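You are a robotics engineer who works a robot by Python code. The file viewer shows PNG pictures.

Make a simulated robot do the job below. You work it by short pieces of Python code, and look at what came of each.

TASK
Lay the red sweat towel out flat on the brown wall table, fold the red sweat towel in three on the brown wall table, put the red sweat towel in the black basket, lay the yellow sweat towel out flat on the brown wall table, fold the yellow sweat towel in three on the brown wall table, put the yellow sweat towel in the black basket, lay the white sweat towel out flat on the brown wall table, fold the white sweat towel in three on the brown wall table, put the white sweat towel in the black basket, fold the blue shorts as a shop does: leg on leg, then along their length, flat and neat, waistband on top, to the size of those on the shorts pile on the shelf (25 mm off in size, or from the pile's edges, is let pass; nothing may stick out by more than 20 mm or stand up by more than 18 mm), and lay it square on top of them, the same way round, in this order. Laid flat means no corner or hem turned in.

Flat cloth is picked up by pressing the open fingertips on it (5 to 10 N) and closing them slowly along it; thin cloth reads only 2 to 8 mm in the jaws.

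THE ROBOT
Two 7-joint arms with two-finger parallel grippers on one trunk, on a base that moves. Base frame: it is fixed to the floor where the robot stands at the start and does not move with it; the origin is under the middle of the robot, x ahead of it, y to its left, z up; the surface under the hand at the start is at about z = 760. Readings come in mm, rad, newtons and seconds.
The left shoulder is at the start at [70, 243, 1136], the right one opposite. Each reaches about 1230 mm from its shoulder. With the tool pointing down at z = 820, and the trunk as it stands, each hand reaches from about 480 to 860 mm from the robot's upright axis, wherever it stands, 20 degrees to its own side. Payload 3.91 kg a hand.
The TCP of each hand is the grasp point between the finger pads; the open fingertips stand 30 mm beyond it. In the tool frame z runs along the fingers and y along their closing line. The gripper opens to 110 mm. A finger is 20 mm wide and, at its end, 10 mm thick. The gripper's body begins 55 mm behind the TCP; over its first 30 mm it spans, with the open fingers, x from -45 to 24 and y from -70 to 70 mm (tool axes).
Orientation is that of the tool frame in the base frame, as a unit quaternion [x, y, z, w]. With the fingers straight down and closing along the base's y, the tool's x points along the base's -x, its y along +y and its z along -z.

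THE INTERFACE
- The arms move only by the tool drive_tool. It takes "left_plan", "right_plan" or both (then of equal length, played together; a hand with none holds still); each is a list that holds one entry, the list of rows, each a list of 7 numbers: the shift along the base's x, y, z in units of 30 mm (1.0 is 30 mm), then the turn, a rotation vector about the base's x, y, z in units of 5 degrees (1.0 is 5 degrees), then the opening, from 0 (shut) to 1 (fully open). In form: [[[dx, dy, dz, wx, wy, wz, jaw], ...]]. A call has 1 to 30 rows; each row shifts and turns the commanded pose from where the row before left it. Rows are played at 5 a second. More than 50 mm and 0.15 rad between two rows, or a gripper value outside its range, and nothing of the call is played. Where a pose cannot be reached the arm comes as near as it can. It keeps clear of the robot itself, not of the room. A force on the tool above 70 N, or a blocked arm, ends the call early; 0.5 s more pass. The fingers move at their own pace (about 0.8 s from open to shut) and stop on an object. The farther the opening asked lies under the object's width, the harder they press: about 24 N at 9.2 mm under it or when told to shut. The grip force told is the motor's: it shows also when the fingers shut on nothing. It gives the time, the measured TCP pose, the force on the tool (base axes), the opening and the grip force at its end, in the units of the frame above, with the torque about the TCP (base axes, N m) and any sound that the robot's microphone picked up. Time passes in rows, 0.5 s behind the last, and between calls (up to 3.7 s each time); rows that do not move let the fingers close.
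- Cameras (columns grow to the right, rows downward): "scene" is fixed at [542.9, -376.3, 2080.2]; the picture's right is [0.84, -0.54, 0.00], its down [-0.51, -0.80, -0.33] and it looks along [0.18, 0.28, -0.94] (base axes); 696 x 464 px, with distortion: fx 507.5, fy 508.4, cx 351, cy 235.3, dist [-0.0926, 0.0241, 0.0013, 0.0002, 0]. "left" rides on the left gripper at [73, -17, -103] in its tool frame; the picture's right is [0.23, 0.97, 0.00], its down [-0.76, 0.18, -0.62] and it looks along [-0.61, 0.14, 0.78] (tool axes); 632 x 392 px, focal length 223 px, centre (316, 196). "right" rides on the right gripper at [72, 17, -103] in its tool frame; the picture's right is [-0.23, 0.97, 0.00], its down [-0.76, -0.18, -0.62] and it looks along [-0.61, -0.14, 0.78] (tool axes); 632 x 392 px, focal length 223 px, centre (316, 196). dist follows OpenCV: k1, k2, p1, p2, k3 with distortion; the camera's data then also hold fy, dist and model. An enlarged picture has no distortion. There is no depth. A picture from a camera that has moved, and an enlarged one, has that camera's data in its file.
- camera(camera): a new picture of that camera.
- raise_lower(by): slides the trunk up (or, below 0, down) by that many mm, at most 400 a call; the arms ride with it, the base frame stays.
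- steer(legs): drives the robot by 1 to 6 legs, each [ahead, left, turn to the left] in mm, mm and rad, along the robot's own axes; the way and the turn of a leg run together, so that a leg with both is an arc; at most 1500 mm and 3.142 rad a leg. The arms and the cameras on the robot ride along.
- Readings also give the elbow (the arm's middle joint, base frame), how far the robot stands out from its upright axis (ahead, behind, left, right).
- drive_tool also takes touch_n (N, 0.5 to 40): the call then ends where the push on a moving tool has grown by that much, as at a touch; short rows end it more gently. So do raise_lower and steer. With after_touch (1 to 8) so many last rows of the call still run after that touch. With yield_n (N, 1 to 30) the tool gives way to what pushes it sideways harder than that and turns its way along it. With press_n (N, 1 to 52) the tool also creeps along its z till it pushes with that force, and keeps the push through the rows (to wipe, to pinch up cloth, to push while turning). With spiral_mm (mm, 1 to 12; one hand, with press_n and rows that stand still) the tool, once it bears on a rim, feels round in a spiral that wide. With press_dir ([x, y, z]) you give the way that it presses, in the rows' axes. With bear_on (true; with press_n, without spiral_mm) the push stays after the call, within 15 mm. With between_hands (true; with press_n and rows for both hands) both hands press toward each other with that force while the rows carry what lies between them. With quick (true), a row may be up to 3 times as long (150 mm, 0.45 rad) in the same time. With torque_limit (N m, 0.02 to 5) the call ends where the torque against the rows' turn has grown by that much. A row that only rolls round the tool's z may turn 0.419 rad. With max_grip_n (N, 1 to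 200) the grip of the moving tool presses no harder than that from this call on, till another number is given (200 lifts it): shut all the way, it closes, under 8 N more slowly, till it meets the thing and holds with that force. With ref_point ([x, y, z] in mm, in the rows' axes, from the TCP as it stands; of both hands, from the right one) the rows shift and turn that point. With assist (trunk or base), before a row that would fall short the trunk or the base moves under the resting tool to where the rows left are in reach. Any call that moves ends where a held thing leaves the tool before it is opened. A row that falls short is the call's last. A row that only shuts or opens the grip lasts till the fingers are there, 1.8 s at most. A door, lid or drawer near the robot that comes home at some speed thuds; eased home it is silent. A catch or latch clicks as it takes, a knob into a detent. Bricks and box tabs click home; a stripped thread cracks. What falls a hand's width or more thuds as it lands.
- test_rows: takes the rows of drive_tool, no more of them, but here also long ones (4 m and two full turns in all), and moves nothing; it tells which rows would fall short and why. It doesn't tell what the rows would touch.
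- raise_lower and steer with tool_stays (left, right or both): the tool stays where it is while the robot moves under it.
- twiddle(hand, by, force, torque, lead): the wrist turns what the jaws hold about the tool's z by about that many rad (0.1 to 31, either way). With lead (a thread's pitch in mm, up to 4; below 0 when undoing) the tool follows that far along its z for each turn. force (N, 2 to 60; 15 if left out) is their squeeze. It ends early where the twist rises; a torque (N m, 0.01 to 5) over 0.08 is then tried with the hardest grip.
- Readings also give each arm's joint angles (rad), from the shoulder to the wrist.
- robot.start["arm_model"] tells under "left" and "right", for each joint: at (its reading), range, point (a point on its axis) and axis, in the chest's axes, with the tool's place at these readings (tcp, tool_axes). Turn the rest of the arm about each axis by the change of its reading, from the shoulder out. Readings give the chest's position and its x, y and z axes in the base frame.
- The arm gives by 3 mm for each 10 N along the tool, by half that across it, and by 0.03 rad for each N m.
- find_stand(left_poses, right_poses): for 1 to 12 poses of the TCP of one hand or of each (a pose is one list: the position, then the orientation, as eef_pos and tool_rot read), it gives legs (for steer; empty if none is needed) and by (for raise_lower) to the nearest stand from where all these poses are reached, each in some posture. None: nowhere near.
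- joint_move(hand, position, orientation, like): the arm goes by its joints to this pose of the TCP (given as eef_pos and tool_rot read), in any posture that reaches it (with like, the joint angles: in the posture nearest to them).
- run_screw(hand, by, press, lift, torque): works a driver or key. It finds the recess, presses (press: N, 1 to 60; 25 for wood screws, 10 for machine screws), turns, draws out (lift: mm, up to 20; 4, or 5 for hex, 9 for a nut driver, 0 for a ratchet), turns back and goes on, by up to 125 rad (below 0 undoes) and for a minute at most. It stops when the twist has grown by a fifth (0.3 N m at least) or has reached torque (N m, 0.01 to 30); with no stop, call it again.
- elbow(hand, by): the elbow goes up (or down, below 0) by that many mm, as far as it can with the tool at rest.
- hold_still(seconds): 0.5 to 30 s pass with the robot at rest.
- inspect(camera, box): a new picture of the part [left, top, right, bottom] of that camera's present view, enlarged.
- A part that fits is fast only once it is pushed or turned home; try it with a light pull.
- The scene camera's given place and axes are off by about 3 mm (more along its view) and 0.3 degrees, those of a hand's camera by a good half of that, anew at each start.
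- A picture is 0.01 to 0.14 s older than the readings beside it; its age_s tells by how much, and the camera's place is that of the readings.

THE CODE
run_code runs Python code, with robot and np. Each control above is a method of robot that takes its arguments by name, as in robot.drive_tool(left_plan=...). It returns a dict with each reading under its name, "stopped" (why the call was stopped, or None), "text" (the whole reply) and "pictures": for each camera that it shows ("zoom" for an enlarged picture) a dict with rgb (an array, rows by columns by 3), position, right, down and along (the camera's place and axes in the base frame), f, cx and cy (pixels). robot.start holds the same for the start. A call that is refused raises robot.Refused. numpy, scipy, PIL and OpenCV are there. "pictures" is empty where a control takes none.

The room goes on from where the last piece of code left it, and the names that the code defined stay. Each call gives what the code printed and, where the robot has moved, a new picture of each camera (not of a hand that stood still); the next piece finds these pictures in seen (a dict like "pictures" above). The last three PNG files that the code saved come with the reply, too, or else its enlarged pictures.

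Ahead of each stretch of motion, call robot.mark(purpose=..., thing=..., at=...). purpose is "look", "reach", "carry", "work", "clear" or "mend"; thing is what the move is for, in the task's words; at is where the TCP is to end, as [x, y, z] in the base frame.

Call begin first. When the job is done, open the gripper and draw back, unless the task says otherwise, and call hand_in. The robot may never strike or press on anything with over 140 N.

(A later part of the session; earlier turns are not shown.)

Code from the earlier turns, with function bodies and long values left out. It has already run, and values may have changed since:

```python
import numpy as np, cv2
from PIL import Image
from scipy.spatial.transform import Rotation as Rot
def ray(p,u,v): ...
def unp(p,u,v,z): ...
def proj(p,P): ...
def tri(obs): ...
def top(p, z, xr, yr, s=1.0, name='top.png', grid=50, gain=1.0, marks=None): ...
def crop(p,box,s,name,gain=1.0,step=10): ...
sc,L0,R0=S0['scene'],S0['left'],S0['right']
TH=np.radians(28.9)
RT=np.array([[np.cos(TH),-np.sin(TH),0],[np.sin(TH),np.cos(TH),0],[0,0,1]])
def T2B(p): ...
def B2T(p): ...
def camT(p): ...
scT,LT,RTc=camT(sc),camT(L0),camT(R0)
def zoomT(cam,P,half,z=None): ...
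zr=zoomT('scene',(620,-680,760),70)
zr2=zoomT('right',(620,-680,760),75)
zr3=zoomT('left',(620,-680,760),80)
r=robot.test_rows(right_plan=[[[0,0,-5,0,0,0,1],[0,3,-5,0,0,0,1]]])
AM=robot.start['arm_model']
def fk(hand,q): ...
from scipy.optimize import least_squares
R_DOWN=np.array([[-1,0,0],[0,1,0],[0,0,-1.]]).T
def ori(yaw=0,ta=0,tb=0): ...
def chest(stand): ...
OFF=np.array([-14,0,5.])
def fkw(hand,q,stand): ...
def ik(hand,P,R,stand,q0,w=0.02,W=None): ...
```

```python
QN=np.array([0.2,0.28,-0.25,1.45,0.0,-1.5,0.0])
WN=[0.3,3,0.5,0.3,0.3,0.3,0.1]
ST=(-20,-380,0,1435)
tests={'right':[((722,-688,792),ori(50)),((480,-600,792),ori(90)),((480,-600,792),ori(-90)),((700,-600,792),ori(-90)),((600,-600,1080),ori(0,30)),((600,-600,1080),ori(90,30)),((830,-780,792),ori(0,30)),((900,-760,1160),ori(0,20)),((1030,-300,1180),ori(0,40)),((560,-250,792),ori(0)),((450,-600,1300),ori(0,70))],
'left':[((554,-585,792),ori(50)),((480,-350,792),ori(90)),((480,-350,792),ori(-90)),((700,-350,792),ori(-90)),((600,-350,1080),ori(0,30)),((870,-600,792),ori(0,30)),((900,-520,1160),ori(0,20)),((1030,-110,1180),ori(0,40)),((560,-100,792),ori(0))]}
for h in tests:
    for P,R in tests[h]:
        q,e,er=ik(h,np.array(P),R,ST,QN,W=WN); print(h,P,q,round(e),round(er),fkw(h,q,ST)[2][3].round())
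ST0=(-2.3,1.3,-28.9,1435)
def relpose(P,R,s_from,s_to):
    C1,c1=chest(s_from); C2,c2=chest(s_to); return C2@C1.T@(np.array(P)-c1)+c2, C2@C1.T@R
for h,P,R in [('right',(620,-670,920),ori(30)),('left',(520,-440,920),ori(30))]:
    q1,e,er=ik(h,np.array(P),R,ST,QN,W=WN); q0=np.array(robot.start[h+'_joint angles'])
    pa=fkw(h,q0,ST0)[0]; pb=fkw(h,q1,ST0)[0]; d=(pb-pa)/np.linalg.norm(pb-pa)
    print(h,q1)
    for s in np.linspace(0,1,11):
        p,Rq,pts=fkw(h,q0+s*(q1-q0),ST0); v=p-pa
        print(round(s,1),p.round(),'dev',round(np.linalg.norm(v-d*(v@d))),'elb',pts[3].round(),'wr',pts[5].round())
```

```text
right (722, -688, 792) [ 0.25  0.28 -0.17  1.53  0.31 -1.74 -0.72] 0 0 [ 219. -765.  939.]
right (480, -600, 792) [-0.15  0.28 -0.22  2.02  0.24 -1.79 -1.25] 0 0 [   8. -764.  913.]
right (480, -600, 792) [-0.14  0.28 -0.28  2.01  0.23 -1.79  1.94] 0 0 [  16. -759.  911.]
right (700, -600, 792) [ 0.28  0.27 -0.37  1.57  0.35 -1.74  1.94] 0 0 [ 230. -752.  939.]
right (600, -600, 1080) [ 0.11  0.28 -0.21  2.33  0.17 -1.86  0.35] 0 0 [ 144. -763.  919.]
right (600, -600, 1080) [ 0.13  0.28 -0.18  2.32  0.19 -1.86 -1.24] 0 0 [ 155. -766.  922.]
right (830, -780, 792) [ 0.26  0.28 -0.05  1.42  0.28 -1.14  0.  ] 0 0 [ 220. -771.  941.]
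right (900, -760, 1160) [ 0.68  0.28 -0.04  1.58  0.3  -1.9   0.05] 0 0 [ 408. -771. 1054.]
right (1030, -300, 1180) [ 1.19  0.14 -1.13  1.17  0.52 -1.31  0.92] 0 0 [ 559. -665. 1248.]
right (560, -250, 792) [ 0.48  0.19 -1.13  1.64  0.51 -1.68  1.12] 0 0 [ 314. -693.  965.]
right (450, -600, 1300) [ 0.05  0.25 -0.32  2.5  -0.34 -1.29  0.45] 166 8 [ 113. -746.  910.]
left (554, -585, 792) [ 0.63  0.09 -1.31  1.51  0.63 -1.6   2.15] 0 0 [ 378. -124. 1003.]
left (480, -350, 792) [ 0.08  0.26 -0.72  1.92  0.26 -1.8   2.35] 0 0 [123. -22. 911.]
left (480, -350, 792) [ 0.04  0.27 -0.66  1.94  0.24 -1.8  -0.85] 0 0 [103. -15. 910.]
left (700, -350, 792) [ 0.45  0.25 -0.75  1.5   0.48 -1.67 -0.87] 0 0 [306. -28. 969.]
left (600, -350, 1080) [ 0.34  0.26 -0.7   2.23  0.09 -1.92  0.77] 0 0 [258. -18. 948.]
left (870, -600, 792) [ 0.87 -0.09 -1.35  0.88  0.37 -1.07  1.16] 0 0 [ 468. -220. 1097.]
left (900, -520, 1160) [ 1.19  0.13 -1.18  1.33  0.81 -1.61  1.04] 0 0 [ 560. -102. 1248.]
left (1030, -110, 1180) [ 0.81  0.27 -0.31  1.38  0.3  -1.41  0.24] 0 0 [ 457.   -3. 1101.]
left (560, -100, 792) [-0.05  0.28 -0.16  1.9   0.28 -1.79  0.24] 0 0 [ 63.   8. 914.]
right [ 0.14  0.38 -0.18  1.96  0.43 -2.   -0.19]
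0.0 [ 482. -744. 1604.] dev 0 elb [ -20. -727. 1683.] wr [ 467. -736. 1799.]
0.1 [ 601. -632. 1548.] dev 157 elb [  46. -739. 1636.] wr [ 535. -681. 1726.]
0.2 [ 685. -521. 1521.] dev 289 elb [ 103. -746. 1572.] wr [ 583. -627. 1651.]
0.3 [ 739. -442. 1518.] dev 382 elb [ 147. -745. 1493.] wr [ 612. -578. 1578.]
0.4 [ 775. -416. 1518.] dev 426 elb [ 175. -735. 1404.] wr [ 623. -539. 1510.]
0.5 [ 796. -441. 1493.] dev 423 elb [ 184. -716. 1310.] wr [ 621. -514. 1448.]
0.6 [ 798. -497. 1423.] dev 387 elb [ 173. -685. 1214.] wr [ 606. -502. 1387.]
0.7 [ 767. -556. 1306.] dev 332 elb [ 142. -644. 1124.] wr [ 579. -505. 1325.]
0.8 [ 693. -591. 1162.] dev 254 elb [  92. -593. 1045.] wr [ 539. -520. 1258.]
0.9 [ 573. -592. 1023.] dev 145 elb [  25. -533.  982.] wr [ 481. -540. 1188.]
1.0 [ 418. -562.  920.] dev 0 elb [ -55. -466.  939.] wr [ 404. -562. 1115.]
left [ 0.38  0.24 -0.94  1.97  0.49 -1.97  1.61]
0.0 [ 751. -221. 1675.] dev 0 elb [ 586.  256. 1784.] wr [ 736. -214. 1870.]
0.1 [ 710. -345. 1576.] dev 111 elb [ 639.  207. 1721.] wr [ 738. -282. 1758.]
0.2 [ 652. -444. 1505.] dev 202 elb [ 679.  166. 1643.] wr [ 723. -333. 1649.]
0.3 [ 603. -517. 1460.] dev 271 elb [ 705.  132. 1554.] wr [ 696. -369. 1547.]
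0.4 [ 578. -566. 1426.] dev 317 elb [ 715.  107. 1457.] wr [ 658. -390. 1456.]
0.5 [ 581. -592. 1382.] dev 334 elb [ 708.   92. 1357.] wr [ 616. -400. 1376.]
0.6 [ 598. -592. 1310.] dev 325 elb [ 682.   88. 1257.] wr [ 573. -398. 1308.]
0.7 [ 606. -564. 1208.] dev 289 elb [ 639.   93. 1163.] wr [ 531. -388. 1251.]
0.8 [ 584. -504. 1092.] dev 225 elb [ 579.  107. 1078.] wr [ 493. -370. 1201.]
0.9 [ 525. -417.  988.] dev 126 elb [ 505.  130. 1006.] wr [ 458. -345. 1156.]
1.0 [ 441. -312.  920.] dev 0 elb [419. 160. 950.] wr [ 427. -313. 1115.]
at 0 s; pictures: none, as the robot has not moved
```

```python
STATE=dict(robot.start)
def upd(r,quiet=False):
    global STATE
    for k,v in r.items():
        if k!='pictures': STATE[k]=v
    if not quiet: show()
    return r
def pose(h):
    return B2T(STATE[h+'_eef_pos']), RT.T@Rot.from_quat(STATE[h+'_tool_rot']).as_matrix()
def stand():
    x,y,hd=STATE['robot x, y, heading']; p=B2T([x,y,0])
    return (p[0],p[1],np.degrees(hd-TH),STATE['chest position'][2])
def show():
    print('t',STATE['t'],'stopped',STATE.get('stopped'),'stand',np.round(stand(),1))
    for h in ('left','right'):
        p,R=pose(h)
        print(' ',h[0],'tcp',p.round(1),'z',R[:,2].round(2),'y',R[:,1].round(2),'gap',STATE[h+'_finger_gap'],'g',STATE[h+'_grasp_force'],'F',B2T(STATE[h+'_ft_force']).round(1),'elb',B2T(STATE[h+'_elbow']).round(),'q',np.round(STATE[h+'_joint angles'],2))
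def mark(purpose,thing,atT): robot.mark(purpose=purpose,thing=thing,at=[float(v) for v in T2B(atT).round()])
mark('reach','red sweat towel',(620,-670,900))
r=upd(robot.raise_lower(by=200,tool_stays='both')); print(r['text'])
```

```text
t 3.5 stopped None stand [  -2.3    1.3  -28.9 1333.5]
  l tcp [ 755.2 -219.9 1368.4] z [-0.  0. -1.] y [0.48 0.88 0.  ] gap 110.0 g 0.0 F [-0.4  0.  -0.1] elb [ 629.  273. 1620.] q [ 2.3   0.65 -2.11  1.76 -1.03  1.42 -2.22]
  r tcp [ 485.4 -742.  1299.7] z [-0. -0. -1.] y [ 0.48  0.88 -0.  ] gap 110.0 g 0.1 F [0.1 0.  0.1] elb [ -32. -758. 1512.] q [ 2.22  1.   -2.14  1.72 -1.25  1.51 -2.52]
t: 3.5
left_eef_pos: [767.4, 172.5, 1368.4]
left_tool_rot: [-0.001, 1.0, 0.0, -0.001]
left_ft_force: [-0.4, -0.2, -0.1]
left_ft_torque: [0.03, -0.05, 0.0]
left_finger_gap: 110.0
left_grasp_force: 0.0
left_joint angles: [2.3, 0.648, -2.114, 1.759, -1.035, 1.424, -2.225]
left_elbow: [419.0, 543.0, 1620.0]
right_eef_pos: [783.5, -415.0, 1299.7]
right_tool_rot: [0.0, 1.0, -0.002, -0.001]
right_ft_force: [0.1, 0.1, 0.1]
right_ft_torque: [-0.02, 0.01, -0.01]
right_finger_gap: 110.0
right_grasp_force: 0.1
right_joint angles: [2.22, 0.995, -2.138, 1.721, -1.246, 1.511, -2.522]
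right_elbow: [338.0, -679.0, 1512.0]
trunk travel left (down, up): [-781.0, 159.0]
robot x, y, heading: [-2.6, -0.0, 0.0]
stands out: [840.0, 270.0, 640.0, 770.0]
chest position: [17.3, 2.8, 1333.5]
chest axes: [[0.9999, 0.0001, -0.013], [-0.0001, 1.0, -0.0021], [0.013, 0.0021, 0.9999]]
at 3 s; pictures: scene
```

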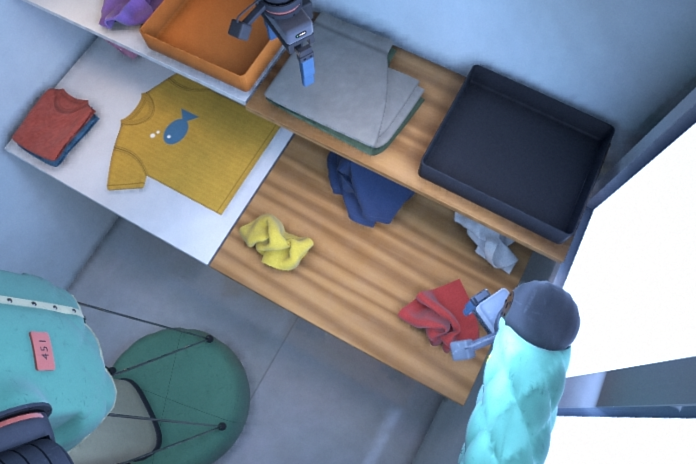

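```python
r=upd(robot.raise_lower(by=130,tool_stays='both'))
top(zr,770,(490,760),(-830,-540),3,'top.png',25)
top(zr3,770,(490,760),(-830,-540),3,'top2.png',25,1.4)
ST=(-70,-300,-8,1463); ST0=stand()
for h,P,R in [('right',(650,-680,900),ori(0,15)),('left',(540,-500,900),ori(0,15))]:
    q1,e,er=ik(h,np.array(P),R,ST,QN,W=WN); q0=np.array(STATE[h+'_joint angles'])
    S=ST0 if h=='right' else ST
    pa=fkw(h,q0,S)[0]; pb=fkw(h,q1,S)[0]; d=(pb-pa)/np.linalg.norm(pb-pa)
    print(h,q1)
    for s in np.linspace(0,1,11):
        p,Rq,pts=fkw(h,q0+s*(q1-q0),S); v=p-pa
        print(round(s,1),p.round(),'dev',round(np.linalg.norm(v-d*(v@d))),'elb',pts[3].round(),'wr',pts[5].round())
```

```text
t 6.1 stopped None stand [  -2.3    1.3  -28.9 1465.4]
  l tcp [ 755.3 -219.7 1368.8] z [-0. -0. -1.] y [ 0.48  0.88 -0.  ] gap 110.0 g 0.0 F [ 0.3 -0.1  0.1] elb [ 657.  263. 1705.] q [ 2.18  0.65 -2.18  1.84 -1.16  1.26 -2.16]
  r tcp [ 485.1 -742.  1299.9] z [-0. -0. -1.] y [ 0.48  0.88 -0.  ] gap 110.0 g 0.1 F [-0.1  0.   0. ] elb [ -22. -770. 1601.] q [ 2.09  1.01 -2.2   1.77 -1.35  1.34 -2.49]
right [ 0.23  0.28 -0.19  1.72  0.3  -1.63  0.09]
0.0 [ 481. -742. 1304.] dev 0 elb [ -23. -770. 1599.] wr [ 466. -735. 1498.]
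0.1 [ 583. -632. 1297.] dev 140 elb [  34. -772. 1562.] wr [ 518. -677. 1476.]
0.2 [ 663. -527. 1313.] dev 270 elb [  85. -767. 1510.] wr [ 559. -620. 1450.]
0.3 [ 723. -449. 1346.] dev 374 elb [ 126. -756. 1447.] wr [ 589. -568. 1423.]
0.4 [ 767. -415. 1381.] dev 437 elb [ 154. -737. 1374.] wr [ 608. -527. 1397.]
0.5 [ 797. -430. 1395.] dev 451 elb [ 168. -710. 1296.] wr [ 617. -501. 1370.]
0.6 [ 810. -482. 1369.] dev 420 elb [ 166. -673. 1216.] wr [ 617. -493. 1338.]
0.7 [ 797. -548. 1292.] dev 354 elb [ 149. -628. 1139.] wr [ 607. -501. 1297.]
0.8 [ 748. -603. 1173.] dev 261 elb [ 116. -574. 1069.] wr [ 583. -524. 1242.]
0.9 [ 660. -626. 1033.] dev 143 elb [  69. -512. 1010.] wr [ 541. -556. 1171.]
1.0 [ 535. -611.  902.] dev 0 elb [  11. -444.  965.] wr [ 475. -588. 1087.]
left [ 0.52  0.21 -1.1   1.75  0.31 -1.71  1.25]
0.0 [ 712. -239. 1373.] dev 0 elb [ 453.  179. 1704.] wr [ 696. -237. 1567.]
0.1 [ 687. -354. 1321.] dev 76 elb [ 496.  151. 1647.] wr [ 692. -287. 1505.]
0.2 [ 659. -456. 1293.] dev 151 elb [ 528.  124. 1581.] wr [ 679. -333. 1444.]
0.3 [ 639. -539. 1283.] dev 219 elb [ 549.   98. 1508.] wr [ 660. -375. 1387.]
0.4 [ 636. -598. 1279.] dev 269 elb [ 557.   74. 1431.] wr [ 636. -411. 1334.]
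0.5 [ 650. -631. 1264.] dev 292 elb [ 552.   52. 1351.] wr [ 609. -441. 1286.]
0.6 [ 672. -638. 1228.] dev 285 elb [ 532.   32. 1271.] wr [ 582. -465. 1243.]
0.7 [ 685. -623. 1162.] dev 250 elb [ 499.   14. 1195.] wr [ 554. -484. 1202.]
0.8 [ 673. -590. 1074.] dev 188 elb [ 452.   -2. 1124.] wr [ 527. -496. 1164.]
0.9 [ 624. -547.  980.] dev 104 elb [ 394.  -17. 1060.] wr [ 502. -501. 1125.]
1.0 [ 540. -500.  900.] dev 0 elb [ 325.  -29. 1007.] wr [ 476. -500. 1085.]
at 6 s; pictures: scene, top.png, top2.png
```

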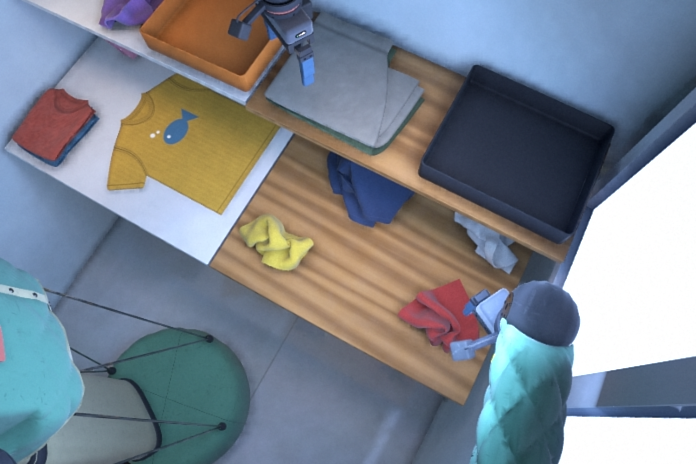

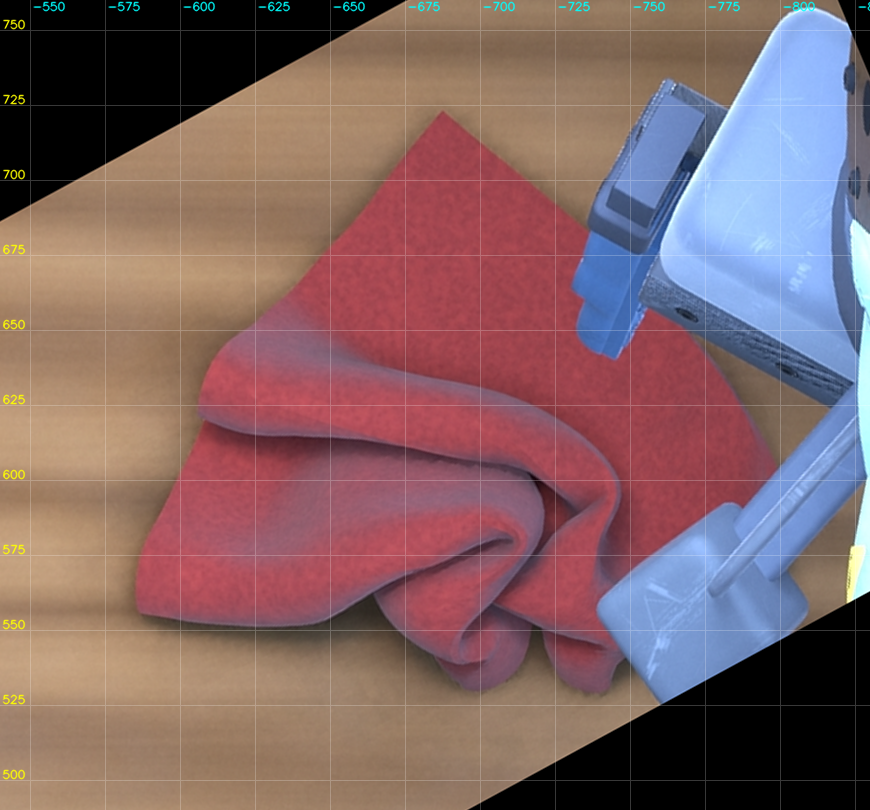

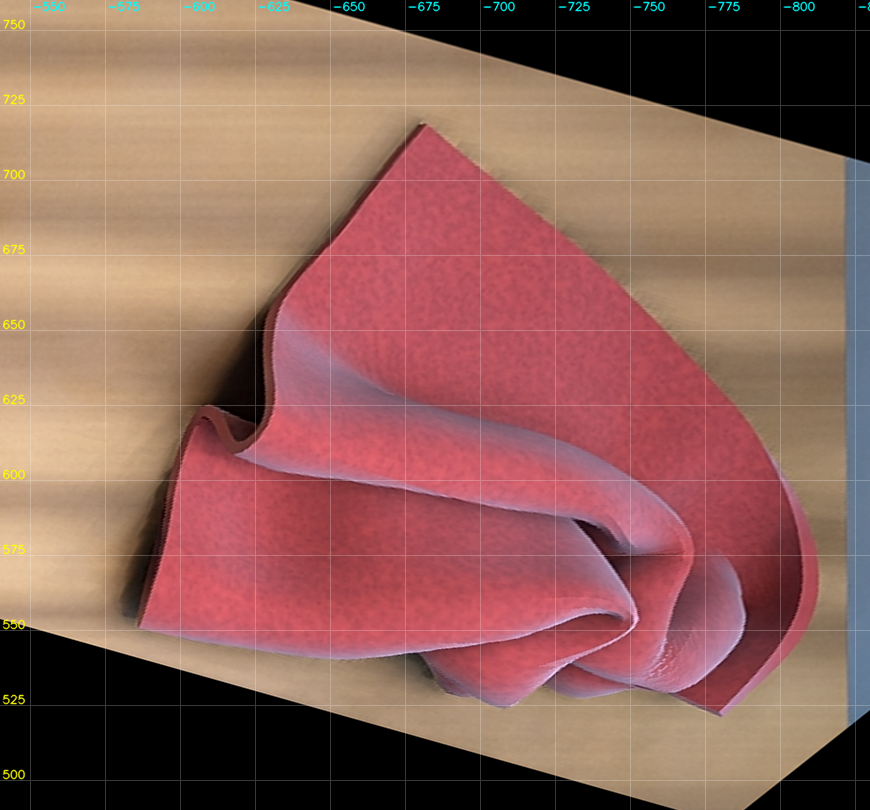

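```python
from scipy.optimize import minimize
def jpath(h,qs,S,n=10):
    out=[]
    for qa,qb in zip(qs[:-1],qs[1:]):
        out.append([fkw(h,qa+s*(qb-qa),S) for s in np.linspace(0,1,n+1)])
    return out
def best_via(h,q0,q1,S):
    rng=np.array(AM[h]['range'])
    def cost(v):
        c=0
        for seg in jpath(h,[q0,v,q1],S,8):
            P=np.array([s[0] for s in seg]); E=np.array([s[2][3] for s in seg])
            c+=np.linalg.norm(np.diff(P,axis=0),axis=1).sum()+0.5*np.linalg.norm(np.diff(E,axis=0),axis=1).sum()
            c+=3*np.clip(-775-E[:,1],0,None).sum()+3*np.clip(-760-P[:,1],0,None).sum()
            c+=2*(np.clip(P[:,0]-630,0,None)*(P[:,2]<1330)).sum()
        c+=150*(np.linalg.norm(v-q0)+np.linalg.norm(q1-v))
        return c
    s=minimize(cost,(q0+q1)/2,method='Powell',bounds=rng*0.95,options=dict(maxfev=1500))
    return s.x
def jmove(h,q,S):
    p,R,_=fkw(h,q,S)
    return upd(robot.joint_move(hand=h,position=T2B(p).tolist(),orientation=Rot.from_matrix(RT@R).as_quat().tolist(),like=[float(v) for v in q]))
ST0=stand()
q0=np.array(STATE['right_joint angles'])
q1,e,er=ik('right',np.array((640,-680,900)),ori(0,15),ST,QN,W=WN)
via=best_via('right',q0,q1,ST0); print(via)
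for seg in jpath('right',[q0,via,q1],ST0,5):
    for p,R,pts in seg: print(p.round(),R[:,2],pts[3].round(),pts[5].round())
mark('reach','red sweat towel',fkw('right',q1,ST0)[0])
```

```text
[ 0.45  0.96 -0.94  1.85 -0.3  -0.53 -0.72]
[ 481. -742. 1304.] [ 0.01 -0.   -1.  ] [ -23. -770. 1599.] [ 466. -735. 1498.]
[ 557. -629. 1227.] [ 0.29  0.39 -0.87] [  11. -782. 1511.] [ 491. -694. 1399.]
[ 606. -553. 1187.] [ 0.56  0.6  -0.56] [  19. -781. 1415.] [ 492. -659. 1305.]
[ 629. -538. 1151.] [ 0.82  0.51 -0.26] [  -1. -765. 1319.] [ 471. -633. 1216.]
[ 615. -580. 1089.] [ 0.97  0.15 -0.16] [ -47. -737. 1235.] [ 428. -616. 1134.]
[ 543. -648.  989.] [ 0.91 -0.27 -0.32] [-115. -698. 1171.] [ 365. -609. 1059.]
[ 543. -648.  989.] [ 0.91 -0.27 -0.32] [-115. -698. 1171.] [ 365. -609. 1059.]
[ 576. -658. 1001.] [ 0.82 -0.43 -0.37] [ -84. -662. 1118.] [ 410. -587. 1077.]
[ 586. -665.  995.] [ 0.69 -0.52 -0.51] [ -56. -617. 1069.] [ 442. -575. 1092.]
[ 579. -662.  973.] [ 0.54 -0.49 -0.68] [ -33. -564. 1027.] [ 462. -572. 1101.]
[ 557. -643.  939.] [ 0.38 -0.34 -0.86] [ -13. -505.  991.] [ 470. -576. 1101.]
[ 525. -607.  902.] [ 0.24 -0.09 -0.97] [   3. -440.  962.] [ 466. -584. 1087.]
at 6 s; pictures: none, as the robot has not moved
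```

```python
try:
    r=jmove('right',q1,ST0)
except robot.Refused as ex:
    print('refused',ex)
```

```text
t 15.0 stopped None stand [  -2.3    1.3  -28.9 1465.3]
  l tcp [ 755.1 -219.4 1369.5] z [-0. -0. -1.] y [ 0.48  0.88 -0.  ] gap 110.0 g 0.1 F [-0.  -0.1 -0.2] elb [ 657.  260. 1705.] q [ 2.18  0.65 -2.18  1.84 -1.16  1.26 -2.16]
  r tcp [ 525.3 -606.9  902.1] z [ 0.24 -0.09 -0.97] y [ 0.35  0.94 -0.  ] gap 110.0 g 0.1 F [-0.1 -0.  -0.1] elb [   2. -447.  965.] q [ 0.22  0.29 -0.18  1.74  0.31 -1.63  0.09]
at 15 s; pictures: scene, right
```

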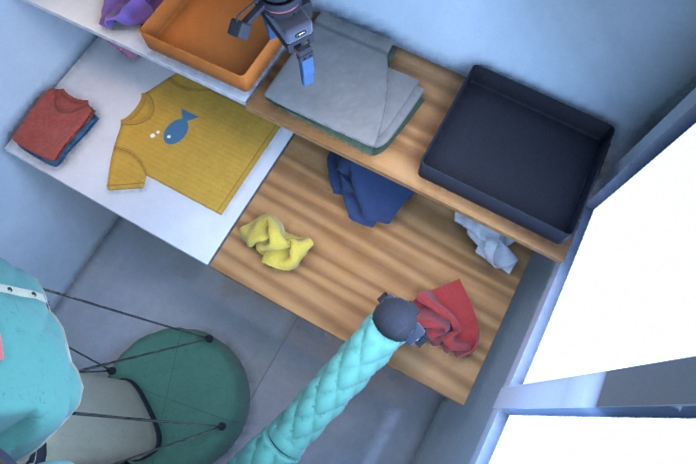

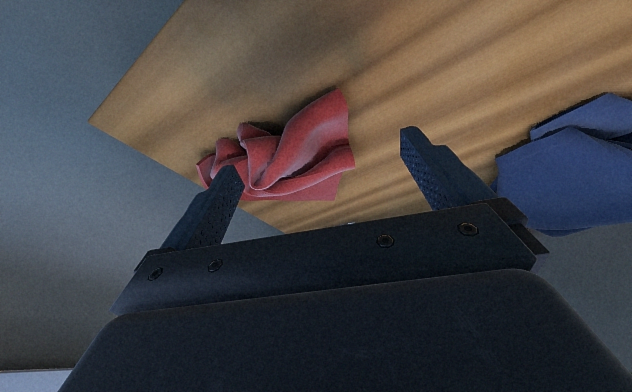

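```python
def steer_to(a,b,hd,**kw):
    s=stand(); d=np.array([a-s[0],b-s[1]]); phi=np.radians(hd-s[2]); ang=-(np.radians(s[2])+phi/2)
    v=np.array([[np.cos(ang),-np.sin(ang)],[np.sin(ang),np.cos(ang)]])@d/np.sinc(phi/2/np.pi)
    return upd(robot.steer(legs=[[float(v[0]),float(v[1]),float(phi)]],**kw))
mark('reach','red sweat towel',(640,-680,900))
r=steer_to(-70,-300,-8)
```

```text
t 17.5 stopped None stand [ -68.1 -302.    -7.4 1465.8]
  l tcp [ 715.6 -231.2 1370.4] z [-0. -0. -1.] y [ 0.13  0.99 -0.  ] gap 110.0 g 0.0 F [ 0.1 -0.3 -0.1] elb [ 447.  185. 1706.] q [ 2.19  0.66 -2.18  1.85 -1.16  1.26 -2.16]
  r tcp [ 643.1 -676.2  903.6] z [ 0.26 -0.   -0.97] y [-0.01  1.   -0.  ] gap 110.0 g 0.1 F [0.1 0.3 0.1] elb [  96. -718.  965.] q [ 0.21  0.29 -0.18  1.76  0.3  -1.63  0.09]
at 17 s; pictures: scene, right, left
```

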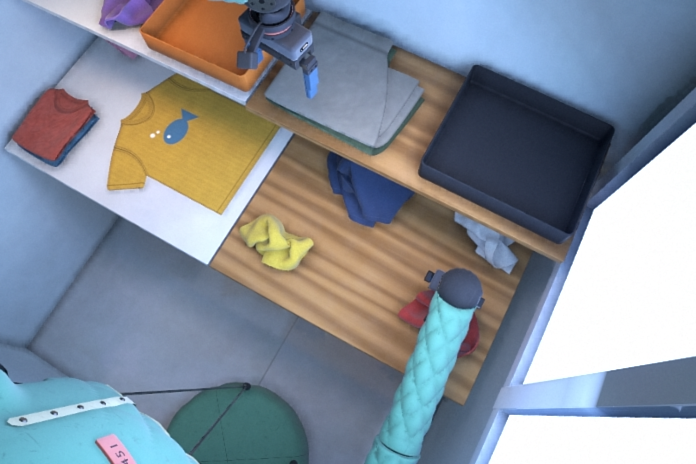

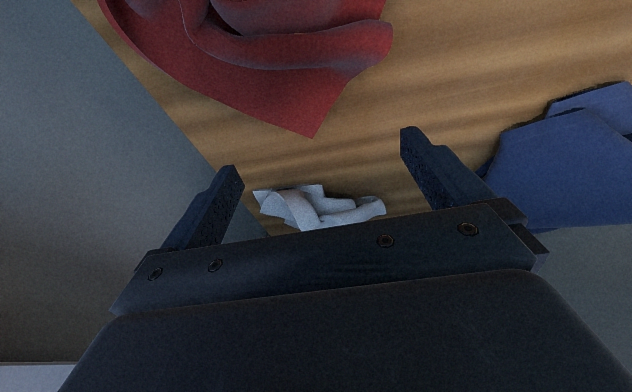

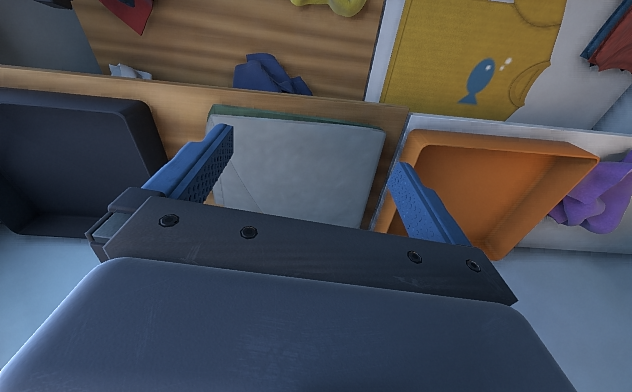

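```python
from scipy.spatial.transform import Slerp
from scipy.interpolate import CubicSpline, PchipInterpolator
S1={k:camT(v) for k,v in seen.items()}
JAW={'left':1.0,'right':1.0}
def traj(h,wps,n=None,v=35.,w=0.12,ease=True,start=None,lin=False):
    """wps: list of (pos,R or None,gap mm or None) in table frame -> list of poses"""
    p0,R0=pose(h) if start is None else start
    P=[np.array(p0,float)];Rs=[R0];J=[JAW[h]]
    for wp in wps:
        P.append(P[-1] if wp[0] is None else np.array(wp[0],float)); Rs.append(Rs[-1] if len(wp)<2 or wp[1] is None else wp[1]); J.append(J[-1] if len(wp)<3 or wp[2] is None else wp[2]/110.)
    d=[max(np.linalg.norm(P[i+1]-P[i])/v,Rot.from_matrix(Rs[i+1]@Rs[i].T).magnitude()/w,0.05) for i in range(len(P)-1)]
    return np.array(P),Rs,np.array(J),np.array(d)
def sample(P,Rs,J,d,n,ease=True,lin=False):
    s=np.r_[0,np.cumsum(d)]; s=s/s[-1]; t=np.linspace(0,1,n+1)
    if ease and n>=4:
        vv=np.minimum(1,np.minimum(np.arange(1,n+1),np.arange(n,0,-1))/2.5); t=np.r_[0,np.cumsum(vv)]/vv.sum()
    t=np.clip(t,0,1)
    pp=np.stack([np.interp(t,s,P[:,k]) for k in range(3)],1) if (lin or len(P)==2) else PchipInterpolator(s,P)(t)
    return pp,Slerp(s,Rot.from_matrix(Rs))(t),np.interp(t,s,J)
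def torows(pp,RR,jj):
    rows=[]
    for i in range(1,len(pp)):
        rows.append([*(T2B(pp[i]-pp[i-1])/30),*(T2B((RR[i]*RR[i-1].inv()).as_rotvec())/np.radians(5)),float(np.clip(jj[i],0,1))])
    return [[float(x) for x in r] for r in rows]
def predict(h,pp,RR):
    S=stand(); q=np.array(STATE[h+'_joint angles']); out=[]
    for i in range(1,len(pp)):
        q,e,er=ik(h,pp[i],RR[i].as_matrix(),S,q,w=0.01); pts=fkw(h,q,S)[2]; out.append((q,e,er,pts[3],pts[5]))
    Q=np.array([o[0] for o in out]); E=np.array([o[3] for o in out]); W=np.array([o[4] for o in out])
    print(h,'pred q min',Q.min(0),'max',Q.max(0),'err',round(max(o[1] for o in out)),round(max(o[2] for o in out)),'elbow b',E[:,1].min().round(),E[:,1].max().round(),'end',E[-1].round())
    dist=np.hypot(np.clip(738-W[:,0],0,None),np.maximum(np.clip(1090-W[:,2],0,None),np.clip(W[:,2]-1115,0,None)))
    print('   wrist-shelf',dist.min().round())
def go(left=None,right=None,v=35.,w=0.11,tail=0,ease=True,lin=False,dry=False,quiet=False,n=None,**kw):
    tr={h:traj(h,wp,v=v,w=w) for h,wp in (('left',left),('right',right)) if wp}
    if len(tr)==2 and len(left)==len(right):
        d=np.maximum(tr['left'][3],tr['right'][3]); tr={h:(*t[:3],d) for h,t in tr.items()}
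    if n is None:
        n=int(np.ceil(max(t[3].sum() for t in tr.values())))
        if ease and n>=3: n+=2
    while True:
        sm={h:sample(*t,n,ease,lin) for h,t in tr.items()}; rows={h:torows(*s) for h,s in sm.items()}
        A=np.concatenate([np.array(r) for r in rows.values()])
        if np.linalg.norm(A[:,:3],axis=1).max()*30<49 and np.linalg.norm(A[:,3:6],axis=1).max()*np.radians(5)<0.147: break
        n+=1
    for h in rows: rows[h]+= [[0,0,0,0,0,0,rows[h][-1][6]]]*tail
    N=n+tail
    if dry:
        for h in sm: predict(h,sm[h][0],sm[h][1])
        print('rows',N)
        if N<=30: print(robot.test_rows(**{h+'_plan':[rows[h]] for h in rows})['text'])
        return
    k=int(np.ceil(N/30)); m=int(np.ceil(N/k))
    for i in range(0,N,m):
        r=robot.drive_tool(**{h+'_plan':[rows[h][i:i+m]] for h in rows},**kw); upd(r,True)
        for h in rows: JAW[h]=rows[h][i:i+m][-1][6]
        if r['stopped']: break
    if not quiet: show()
    extra=[l for l in r['text'].split('\n') if not any(l.startswith(x) for x in ('t:','left_','right_','trunk travel','robot x','stands out','chest'))]
    if extra: print(extra)
    return r
zp=camT(robot.inspect(camera='left',box=[190,80,410,240])['pictures']['zoom'])
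zk=camT(robot.inspect(camera='left',box=[0,60,240,250])['pictures']['zoom'])
zw2=camT(robot.inspect(camera='right',box=[240,150,400,250])['pictures']['zoom'])
print('A from right cam',unp(S1['right'],313,138.5,763))
```

```text
A from right cam [ 721.02 -688.88  763.  ]
at 17 s; pictures: 027_zoom.png, 028_zoom.png, 029_zoom.png
```

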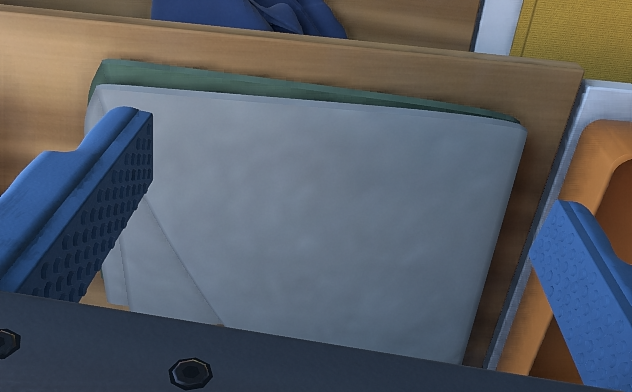

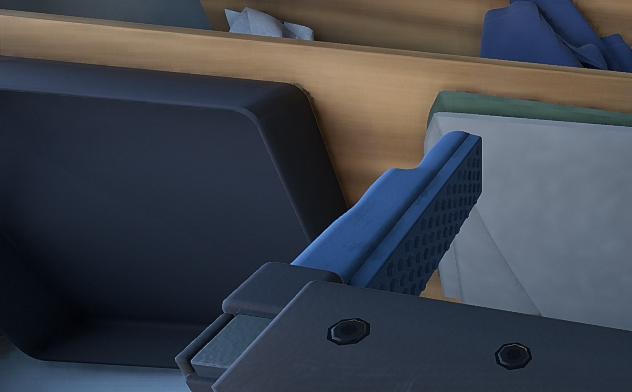

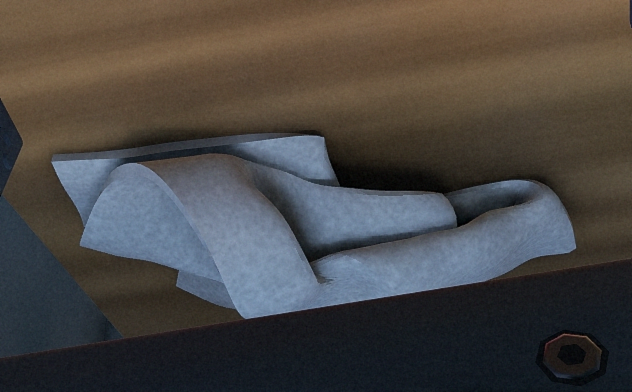

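```python
mark('reach','red sweat towel',(530,-470,890))
go(left=[((570,-320,1310),ori(0,10))],v=45)
S=stand()
q1,e,er=ik('left',np.array((500,-450,890)),ori(50,10),S,QN,W=WN); print(q1,e,er)
r=jmove('left',q1,S)
```

```text
t 20.0 stopped None stand [ -68.2 -301.6   -7.4 1465.8]
  l tcp [ 568.1 -321.7 1310.5] z [ 0.17  0.   -0.98] y [-0.  1.  0.] gap 110.0 g 0.1 F [-0.5  0.1  0.1] elb [ 459.  117. 1746.] q [ 2.23  0.52 -2.22  2.2  -1.44  1.05 -1.5 ]
  r tcp [ 643.  -678.1  903. ] z [ 0.26  0.   -0.97] y [-0.01  1.   -0.  ] gap 110.0 g 0.1 F [-0.   0.1  0. ] elb [  97. -717.  965.] q [ 0.22  0.29 -0.18  1.76  0.31 -1.63  0.09]
["left joints allow a turn about the tool's z of: [1.396, -4.712]"]
[ 0.4   0.23 -1.    1.83  0.3  -1.77  2.05] 0.0033802997466381613 0.00044853358144345516
t 28.4 stopped None stand [ -68.2 -301.6   -7.4 1466.1]
  l tcp [ 499.8 -449.7  890.3] z [ 0.17 -0.   -0.98] y [-0.75  0.64 -0.13] gap 110.0 g 0.1 F [ 0.2 -0.1  0.4] elb [251.  -1. 974.] q [ 0.35  0.24 -0.96  1.87  0.26 -1.78  2.  ]
  r tcp [ 643.1 -678.7  902.8] z [ 0.26  0.   -0.97] y [-0.01  1.   -0.  ] gap 110.0 g 0.0 F [0.1 0.3 0.1] elb [  97. -717.  965.] q [ 0.22  0.29 -0.19  1.76  0.3  -1.63  0.09]
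at 28 s; pictures: scene, left
```

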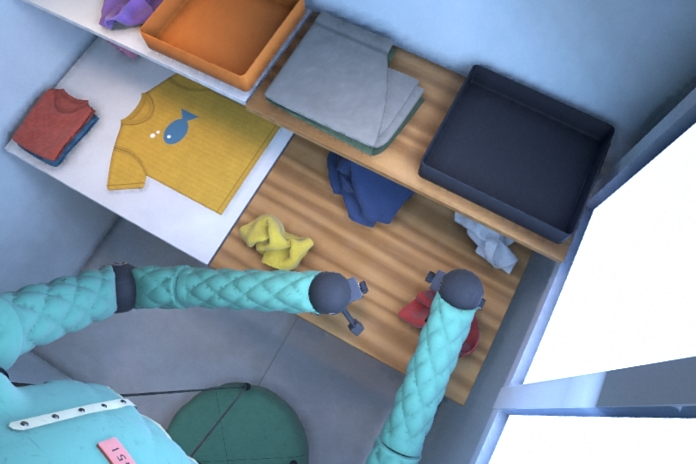

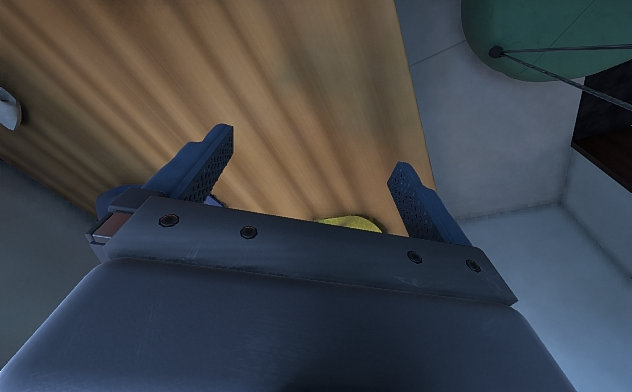

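```python
zpile=zoomT('scene',(915,-250,1135),115)
def orih(yaw,tilt=0,roll=0):
    """yaw about z; tilt: fingers lean away from the camera side (about the closing line); roll: fingers lean toward tool +y"""
    return Rot.from_euler('z',yaw,degrees=True).as_matrix()@ori(0,tilt,roll)
def tcp(tip,R): return np.array(tip,float)-30*R[:,2]
def tip(h):
    p,R=pose(h); return p+30*R[:,2]
RA=orih(50,20); RB=orih(66,0)
gA=np.array([692,-681,0.]); gB=np.array([577,-608,0.])
planR=[(tcp(gA+[0,0,790],RA),RA,34)]; planL=[(tcp(gB+[0,0,815],RB),RB,34)]
go(left=planL,right=planR,dry=True)
```

```text
left pred q min [ 0.37 -0.13 -0.96  1.28  0.27 -1.78  2.01] max [ 0.5   0.19 -0.87  1.81  0.29 -1.7   2.16] err 0 0 elbow b -205.0 -25.0 end [ 295. -205. 1010.]
   wrist-shelf 174.0
right pred q min [ 0.21  0.3  -0.31  1.43  0.33 -1.61 -0.79] max [ 0.32  0.41 -0.19  1.73  0.72 -1.38  0.05] err 0 0 elbow b -781.0 -721.0 end [ 134. -781. 1002.]
   wrist-shelf 140.0
rows 10
every row is in reach
at 28 s; pictures: scene, 034_zoom.png
```

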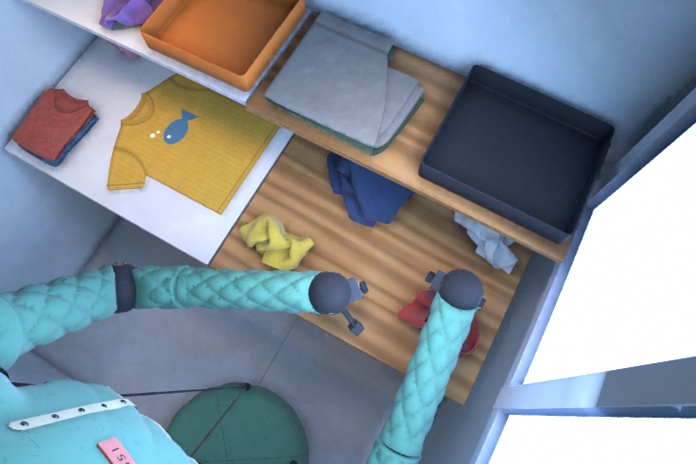

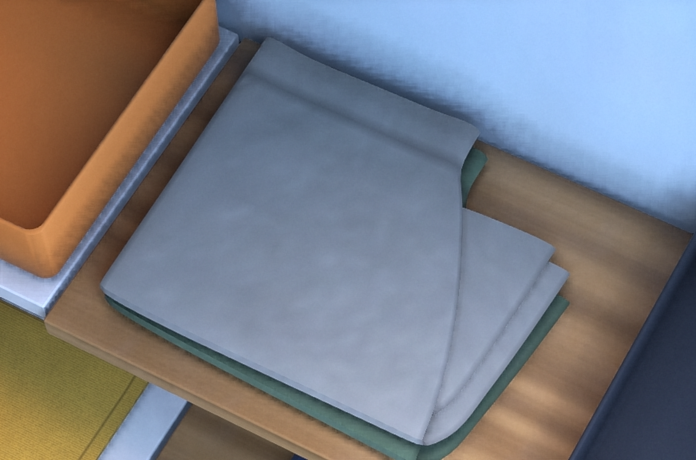

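```python
mark('reach','red sweat towel',planR[0][0])
r=go(left=planL,right=planR,v=30)
def pic(r,cam): return camT(r['pictures'][cam])
def cam(c): return camT(robot.camera(camera=c)['pictures'][c])
def handzoom(h,box=None):
    box=box or (196,40,436,190)
    return camT(robot.inspect(camera=h,box=list(box))['pictures']['zoom'])
def show_marks(p,pts,name,gain=1.3,s=1):
    im=np.clip(p['rgb'].astype(float)*gain,0,255).astype(np.uint8)
    im=cv2.resize(im,None,fx=s,fy=s,interpolation=cv2.INTER_CUBIC)
    for P in pts:
        P=np.atleast_2d(P); uv=((proj(p,P)+0.5)*s).astype(int)
        if len(uv)==1: cv2.circle(im,tuple(int(x) for x in uv[0]),3,(0,255,0),1)
        else: cv2.polylines(im,[uv.reshape(-1,1,2).astype(np.int32)],True,(0,255,0),1,cv2.LINE_AA)
    Image.fromarray(im).save(name)
def foot(c,R,gap,z):
    y=R[:,1].copy(); y[2]=0; y/=np.linalg.norm(y); x=np.array([y[1],-y[0],0]); c=np.array([c[0],c[1],z])
    return [np.array([c+s*y*(gap/2+d)+x*e for d,e in ((0,-10),(0,10),(10,10),(10,-10))]) for s in (1,-1)]
pl=cam('left'); pr=cam('right')
show_marks(pl,foot(gB,RB,34,770),'l.png',1.4,2); show_marks(pr,foot(gA,RA,34,764),'r.png',1.4,2)
```

```text
t 30.9 stopped stopped in row 10 (right hand): the arm was blocked (forearm on something outside); the commanded pose is now the measured one stand [ -68.  -301.7   -7.4 1465.7]
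  l tcp [ 571.9 -599.8  847.4] z [ 0. -0. -1.] y [-0.91  0.42 -0.  ] gap 34.2 g 0.2 F [ 0.5 -0.2  0. ] elb [ 285. -179.  997.] q [ 0.46 -0.08 -0.87  1.38  0.29 -1.73  2.15]
  r tcp [ 679.7 -680.3  820.2] z [ 0.23  0.25 -0.94] y [-0.73  0.68  0.01] gap 34.2 g 0.1 F [0.4 0.  0. ] elb [ 124. -778.  997.] q [ 0.3   0.41 -0.33  1.5   0.69 -1.38 -0.7 ]
["left joints allow a turn about the tool's z of: [5.236, -0.349]", "right joints allow a turn about the tool's z of: [0.175, -2.618]", 'the right forearm leant on something, up to 58 N', 'hardest press of base, trunk or arm so far: 52 N', 'stops so far: 1', 'stopped in row 10 (right hand): the arm was blocked (forearm on something outside); the commanded pose is now the measured one']
at 31 s; hardest press of base, trunk or arm so far: 52 N; pictures: scene, right, left, l.png, r.png
```

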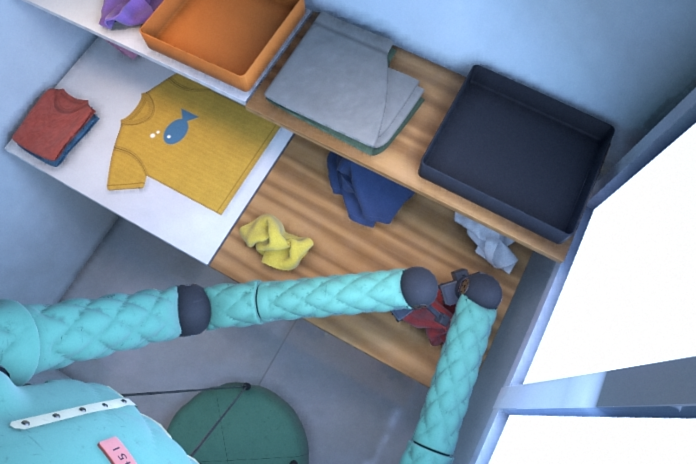

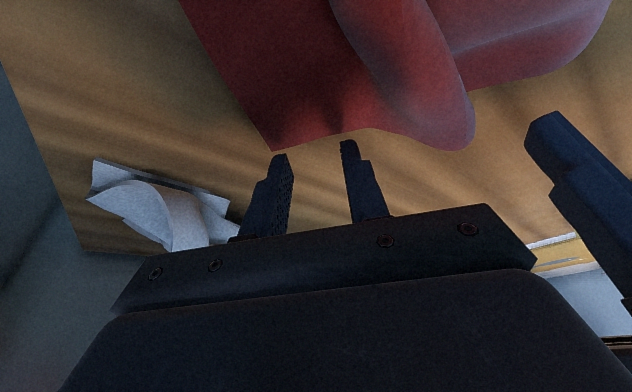

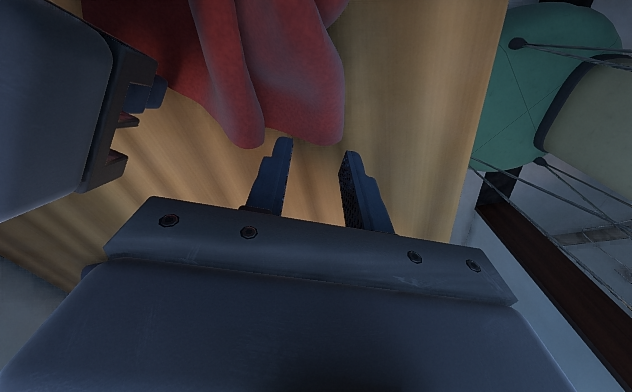

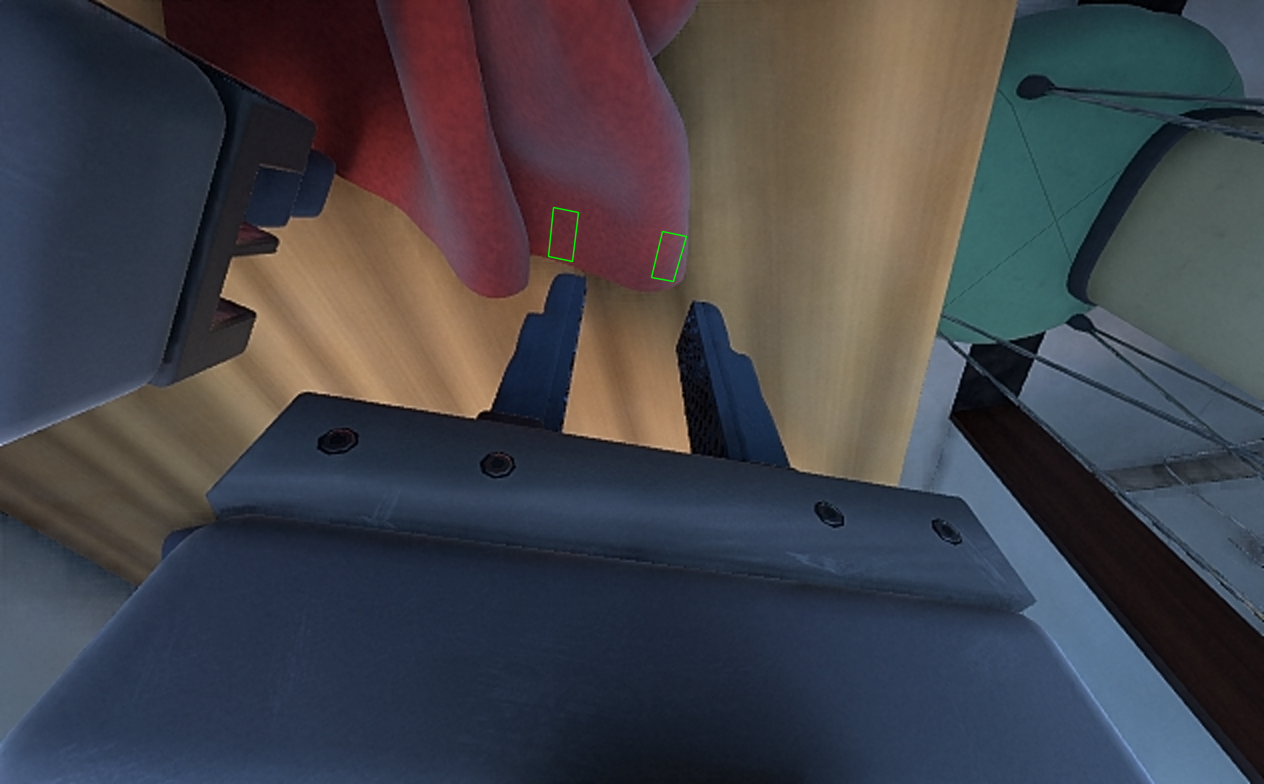

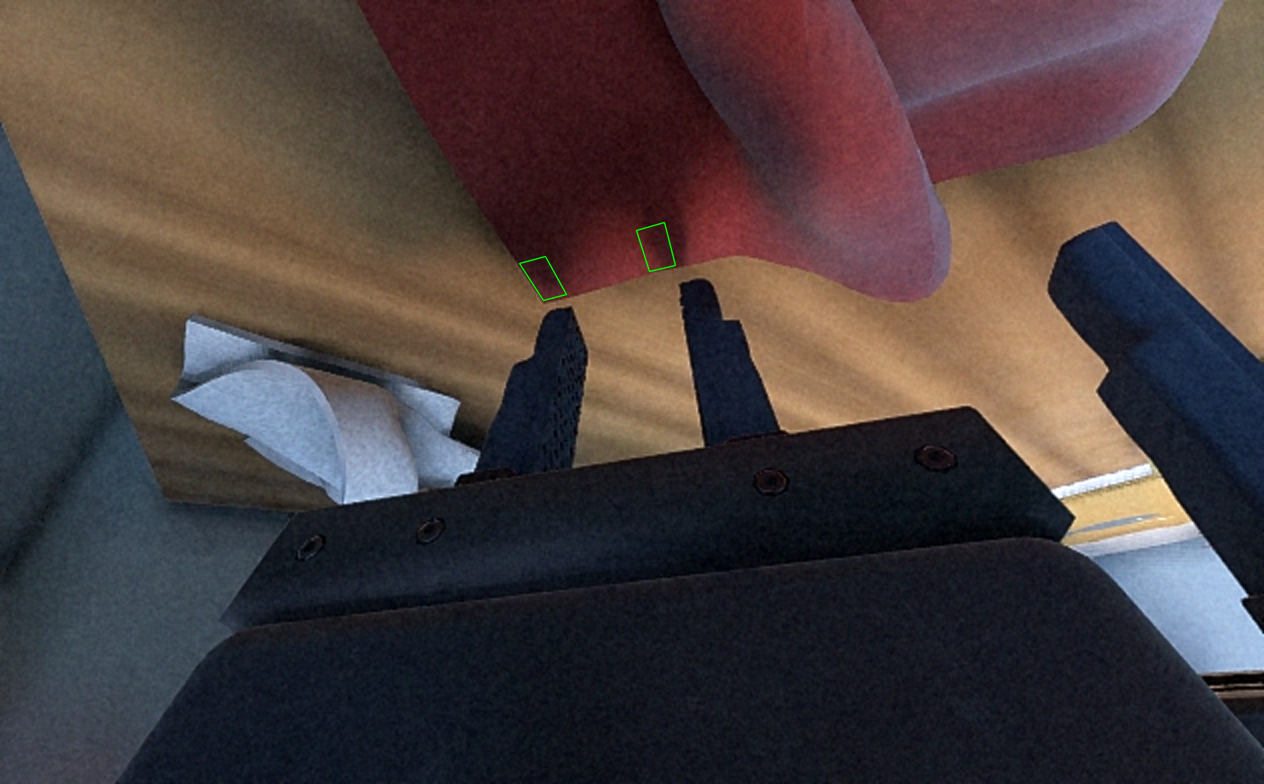

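```python
crop(S1['scene'],(440,150,696,464),3,'a.png')
crop(RTc,(80,0,400,260),3,'b.png',1.3)
def bz(obs):
    A=[];bb=[]
    for p,u,v in obs:
        o,d=ray(p,u,v); n=np.array([-d[2],d[1]]); n/=np.linalg.norm(n); A.append(n); bb.append(n@o[1:])
    return np.linalg.lstsq(np.array(A),np.array(bb),rcond=None)[0]
print('window glass lower edge',bz([(scT,548,305),(RTc,190,73)]))
print('frame inner edge',bz([(scT,541,300),(RTc,198,60)]))
```

```text
window glass lower edge [-842.72 1096.28]
frame inner edge [-830.96 1077.01]
at 31 s; hardest press of base, trunk or arm so far: 52 N; pictures: a.png, b.png
```

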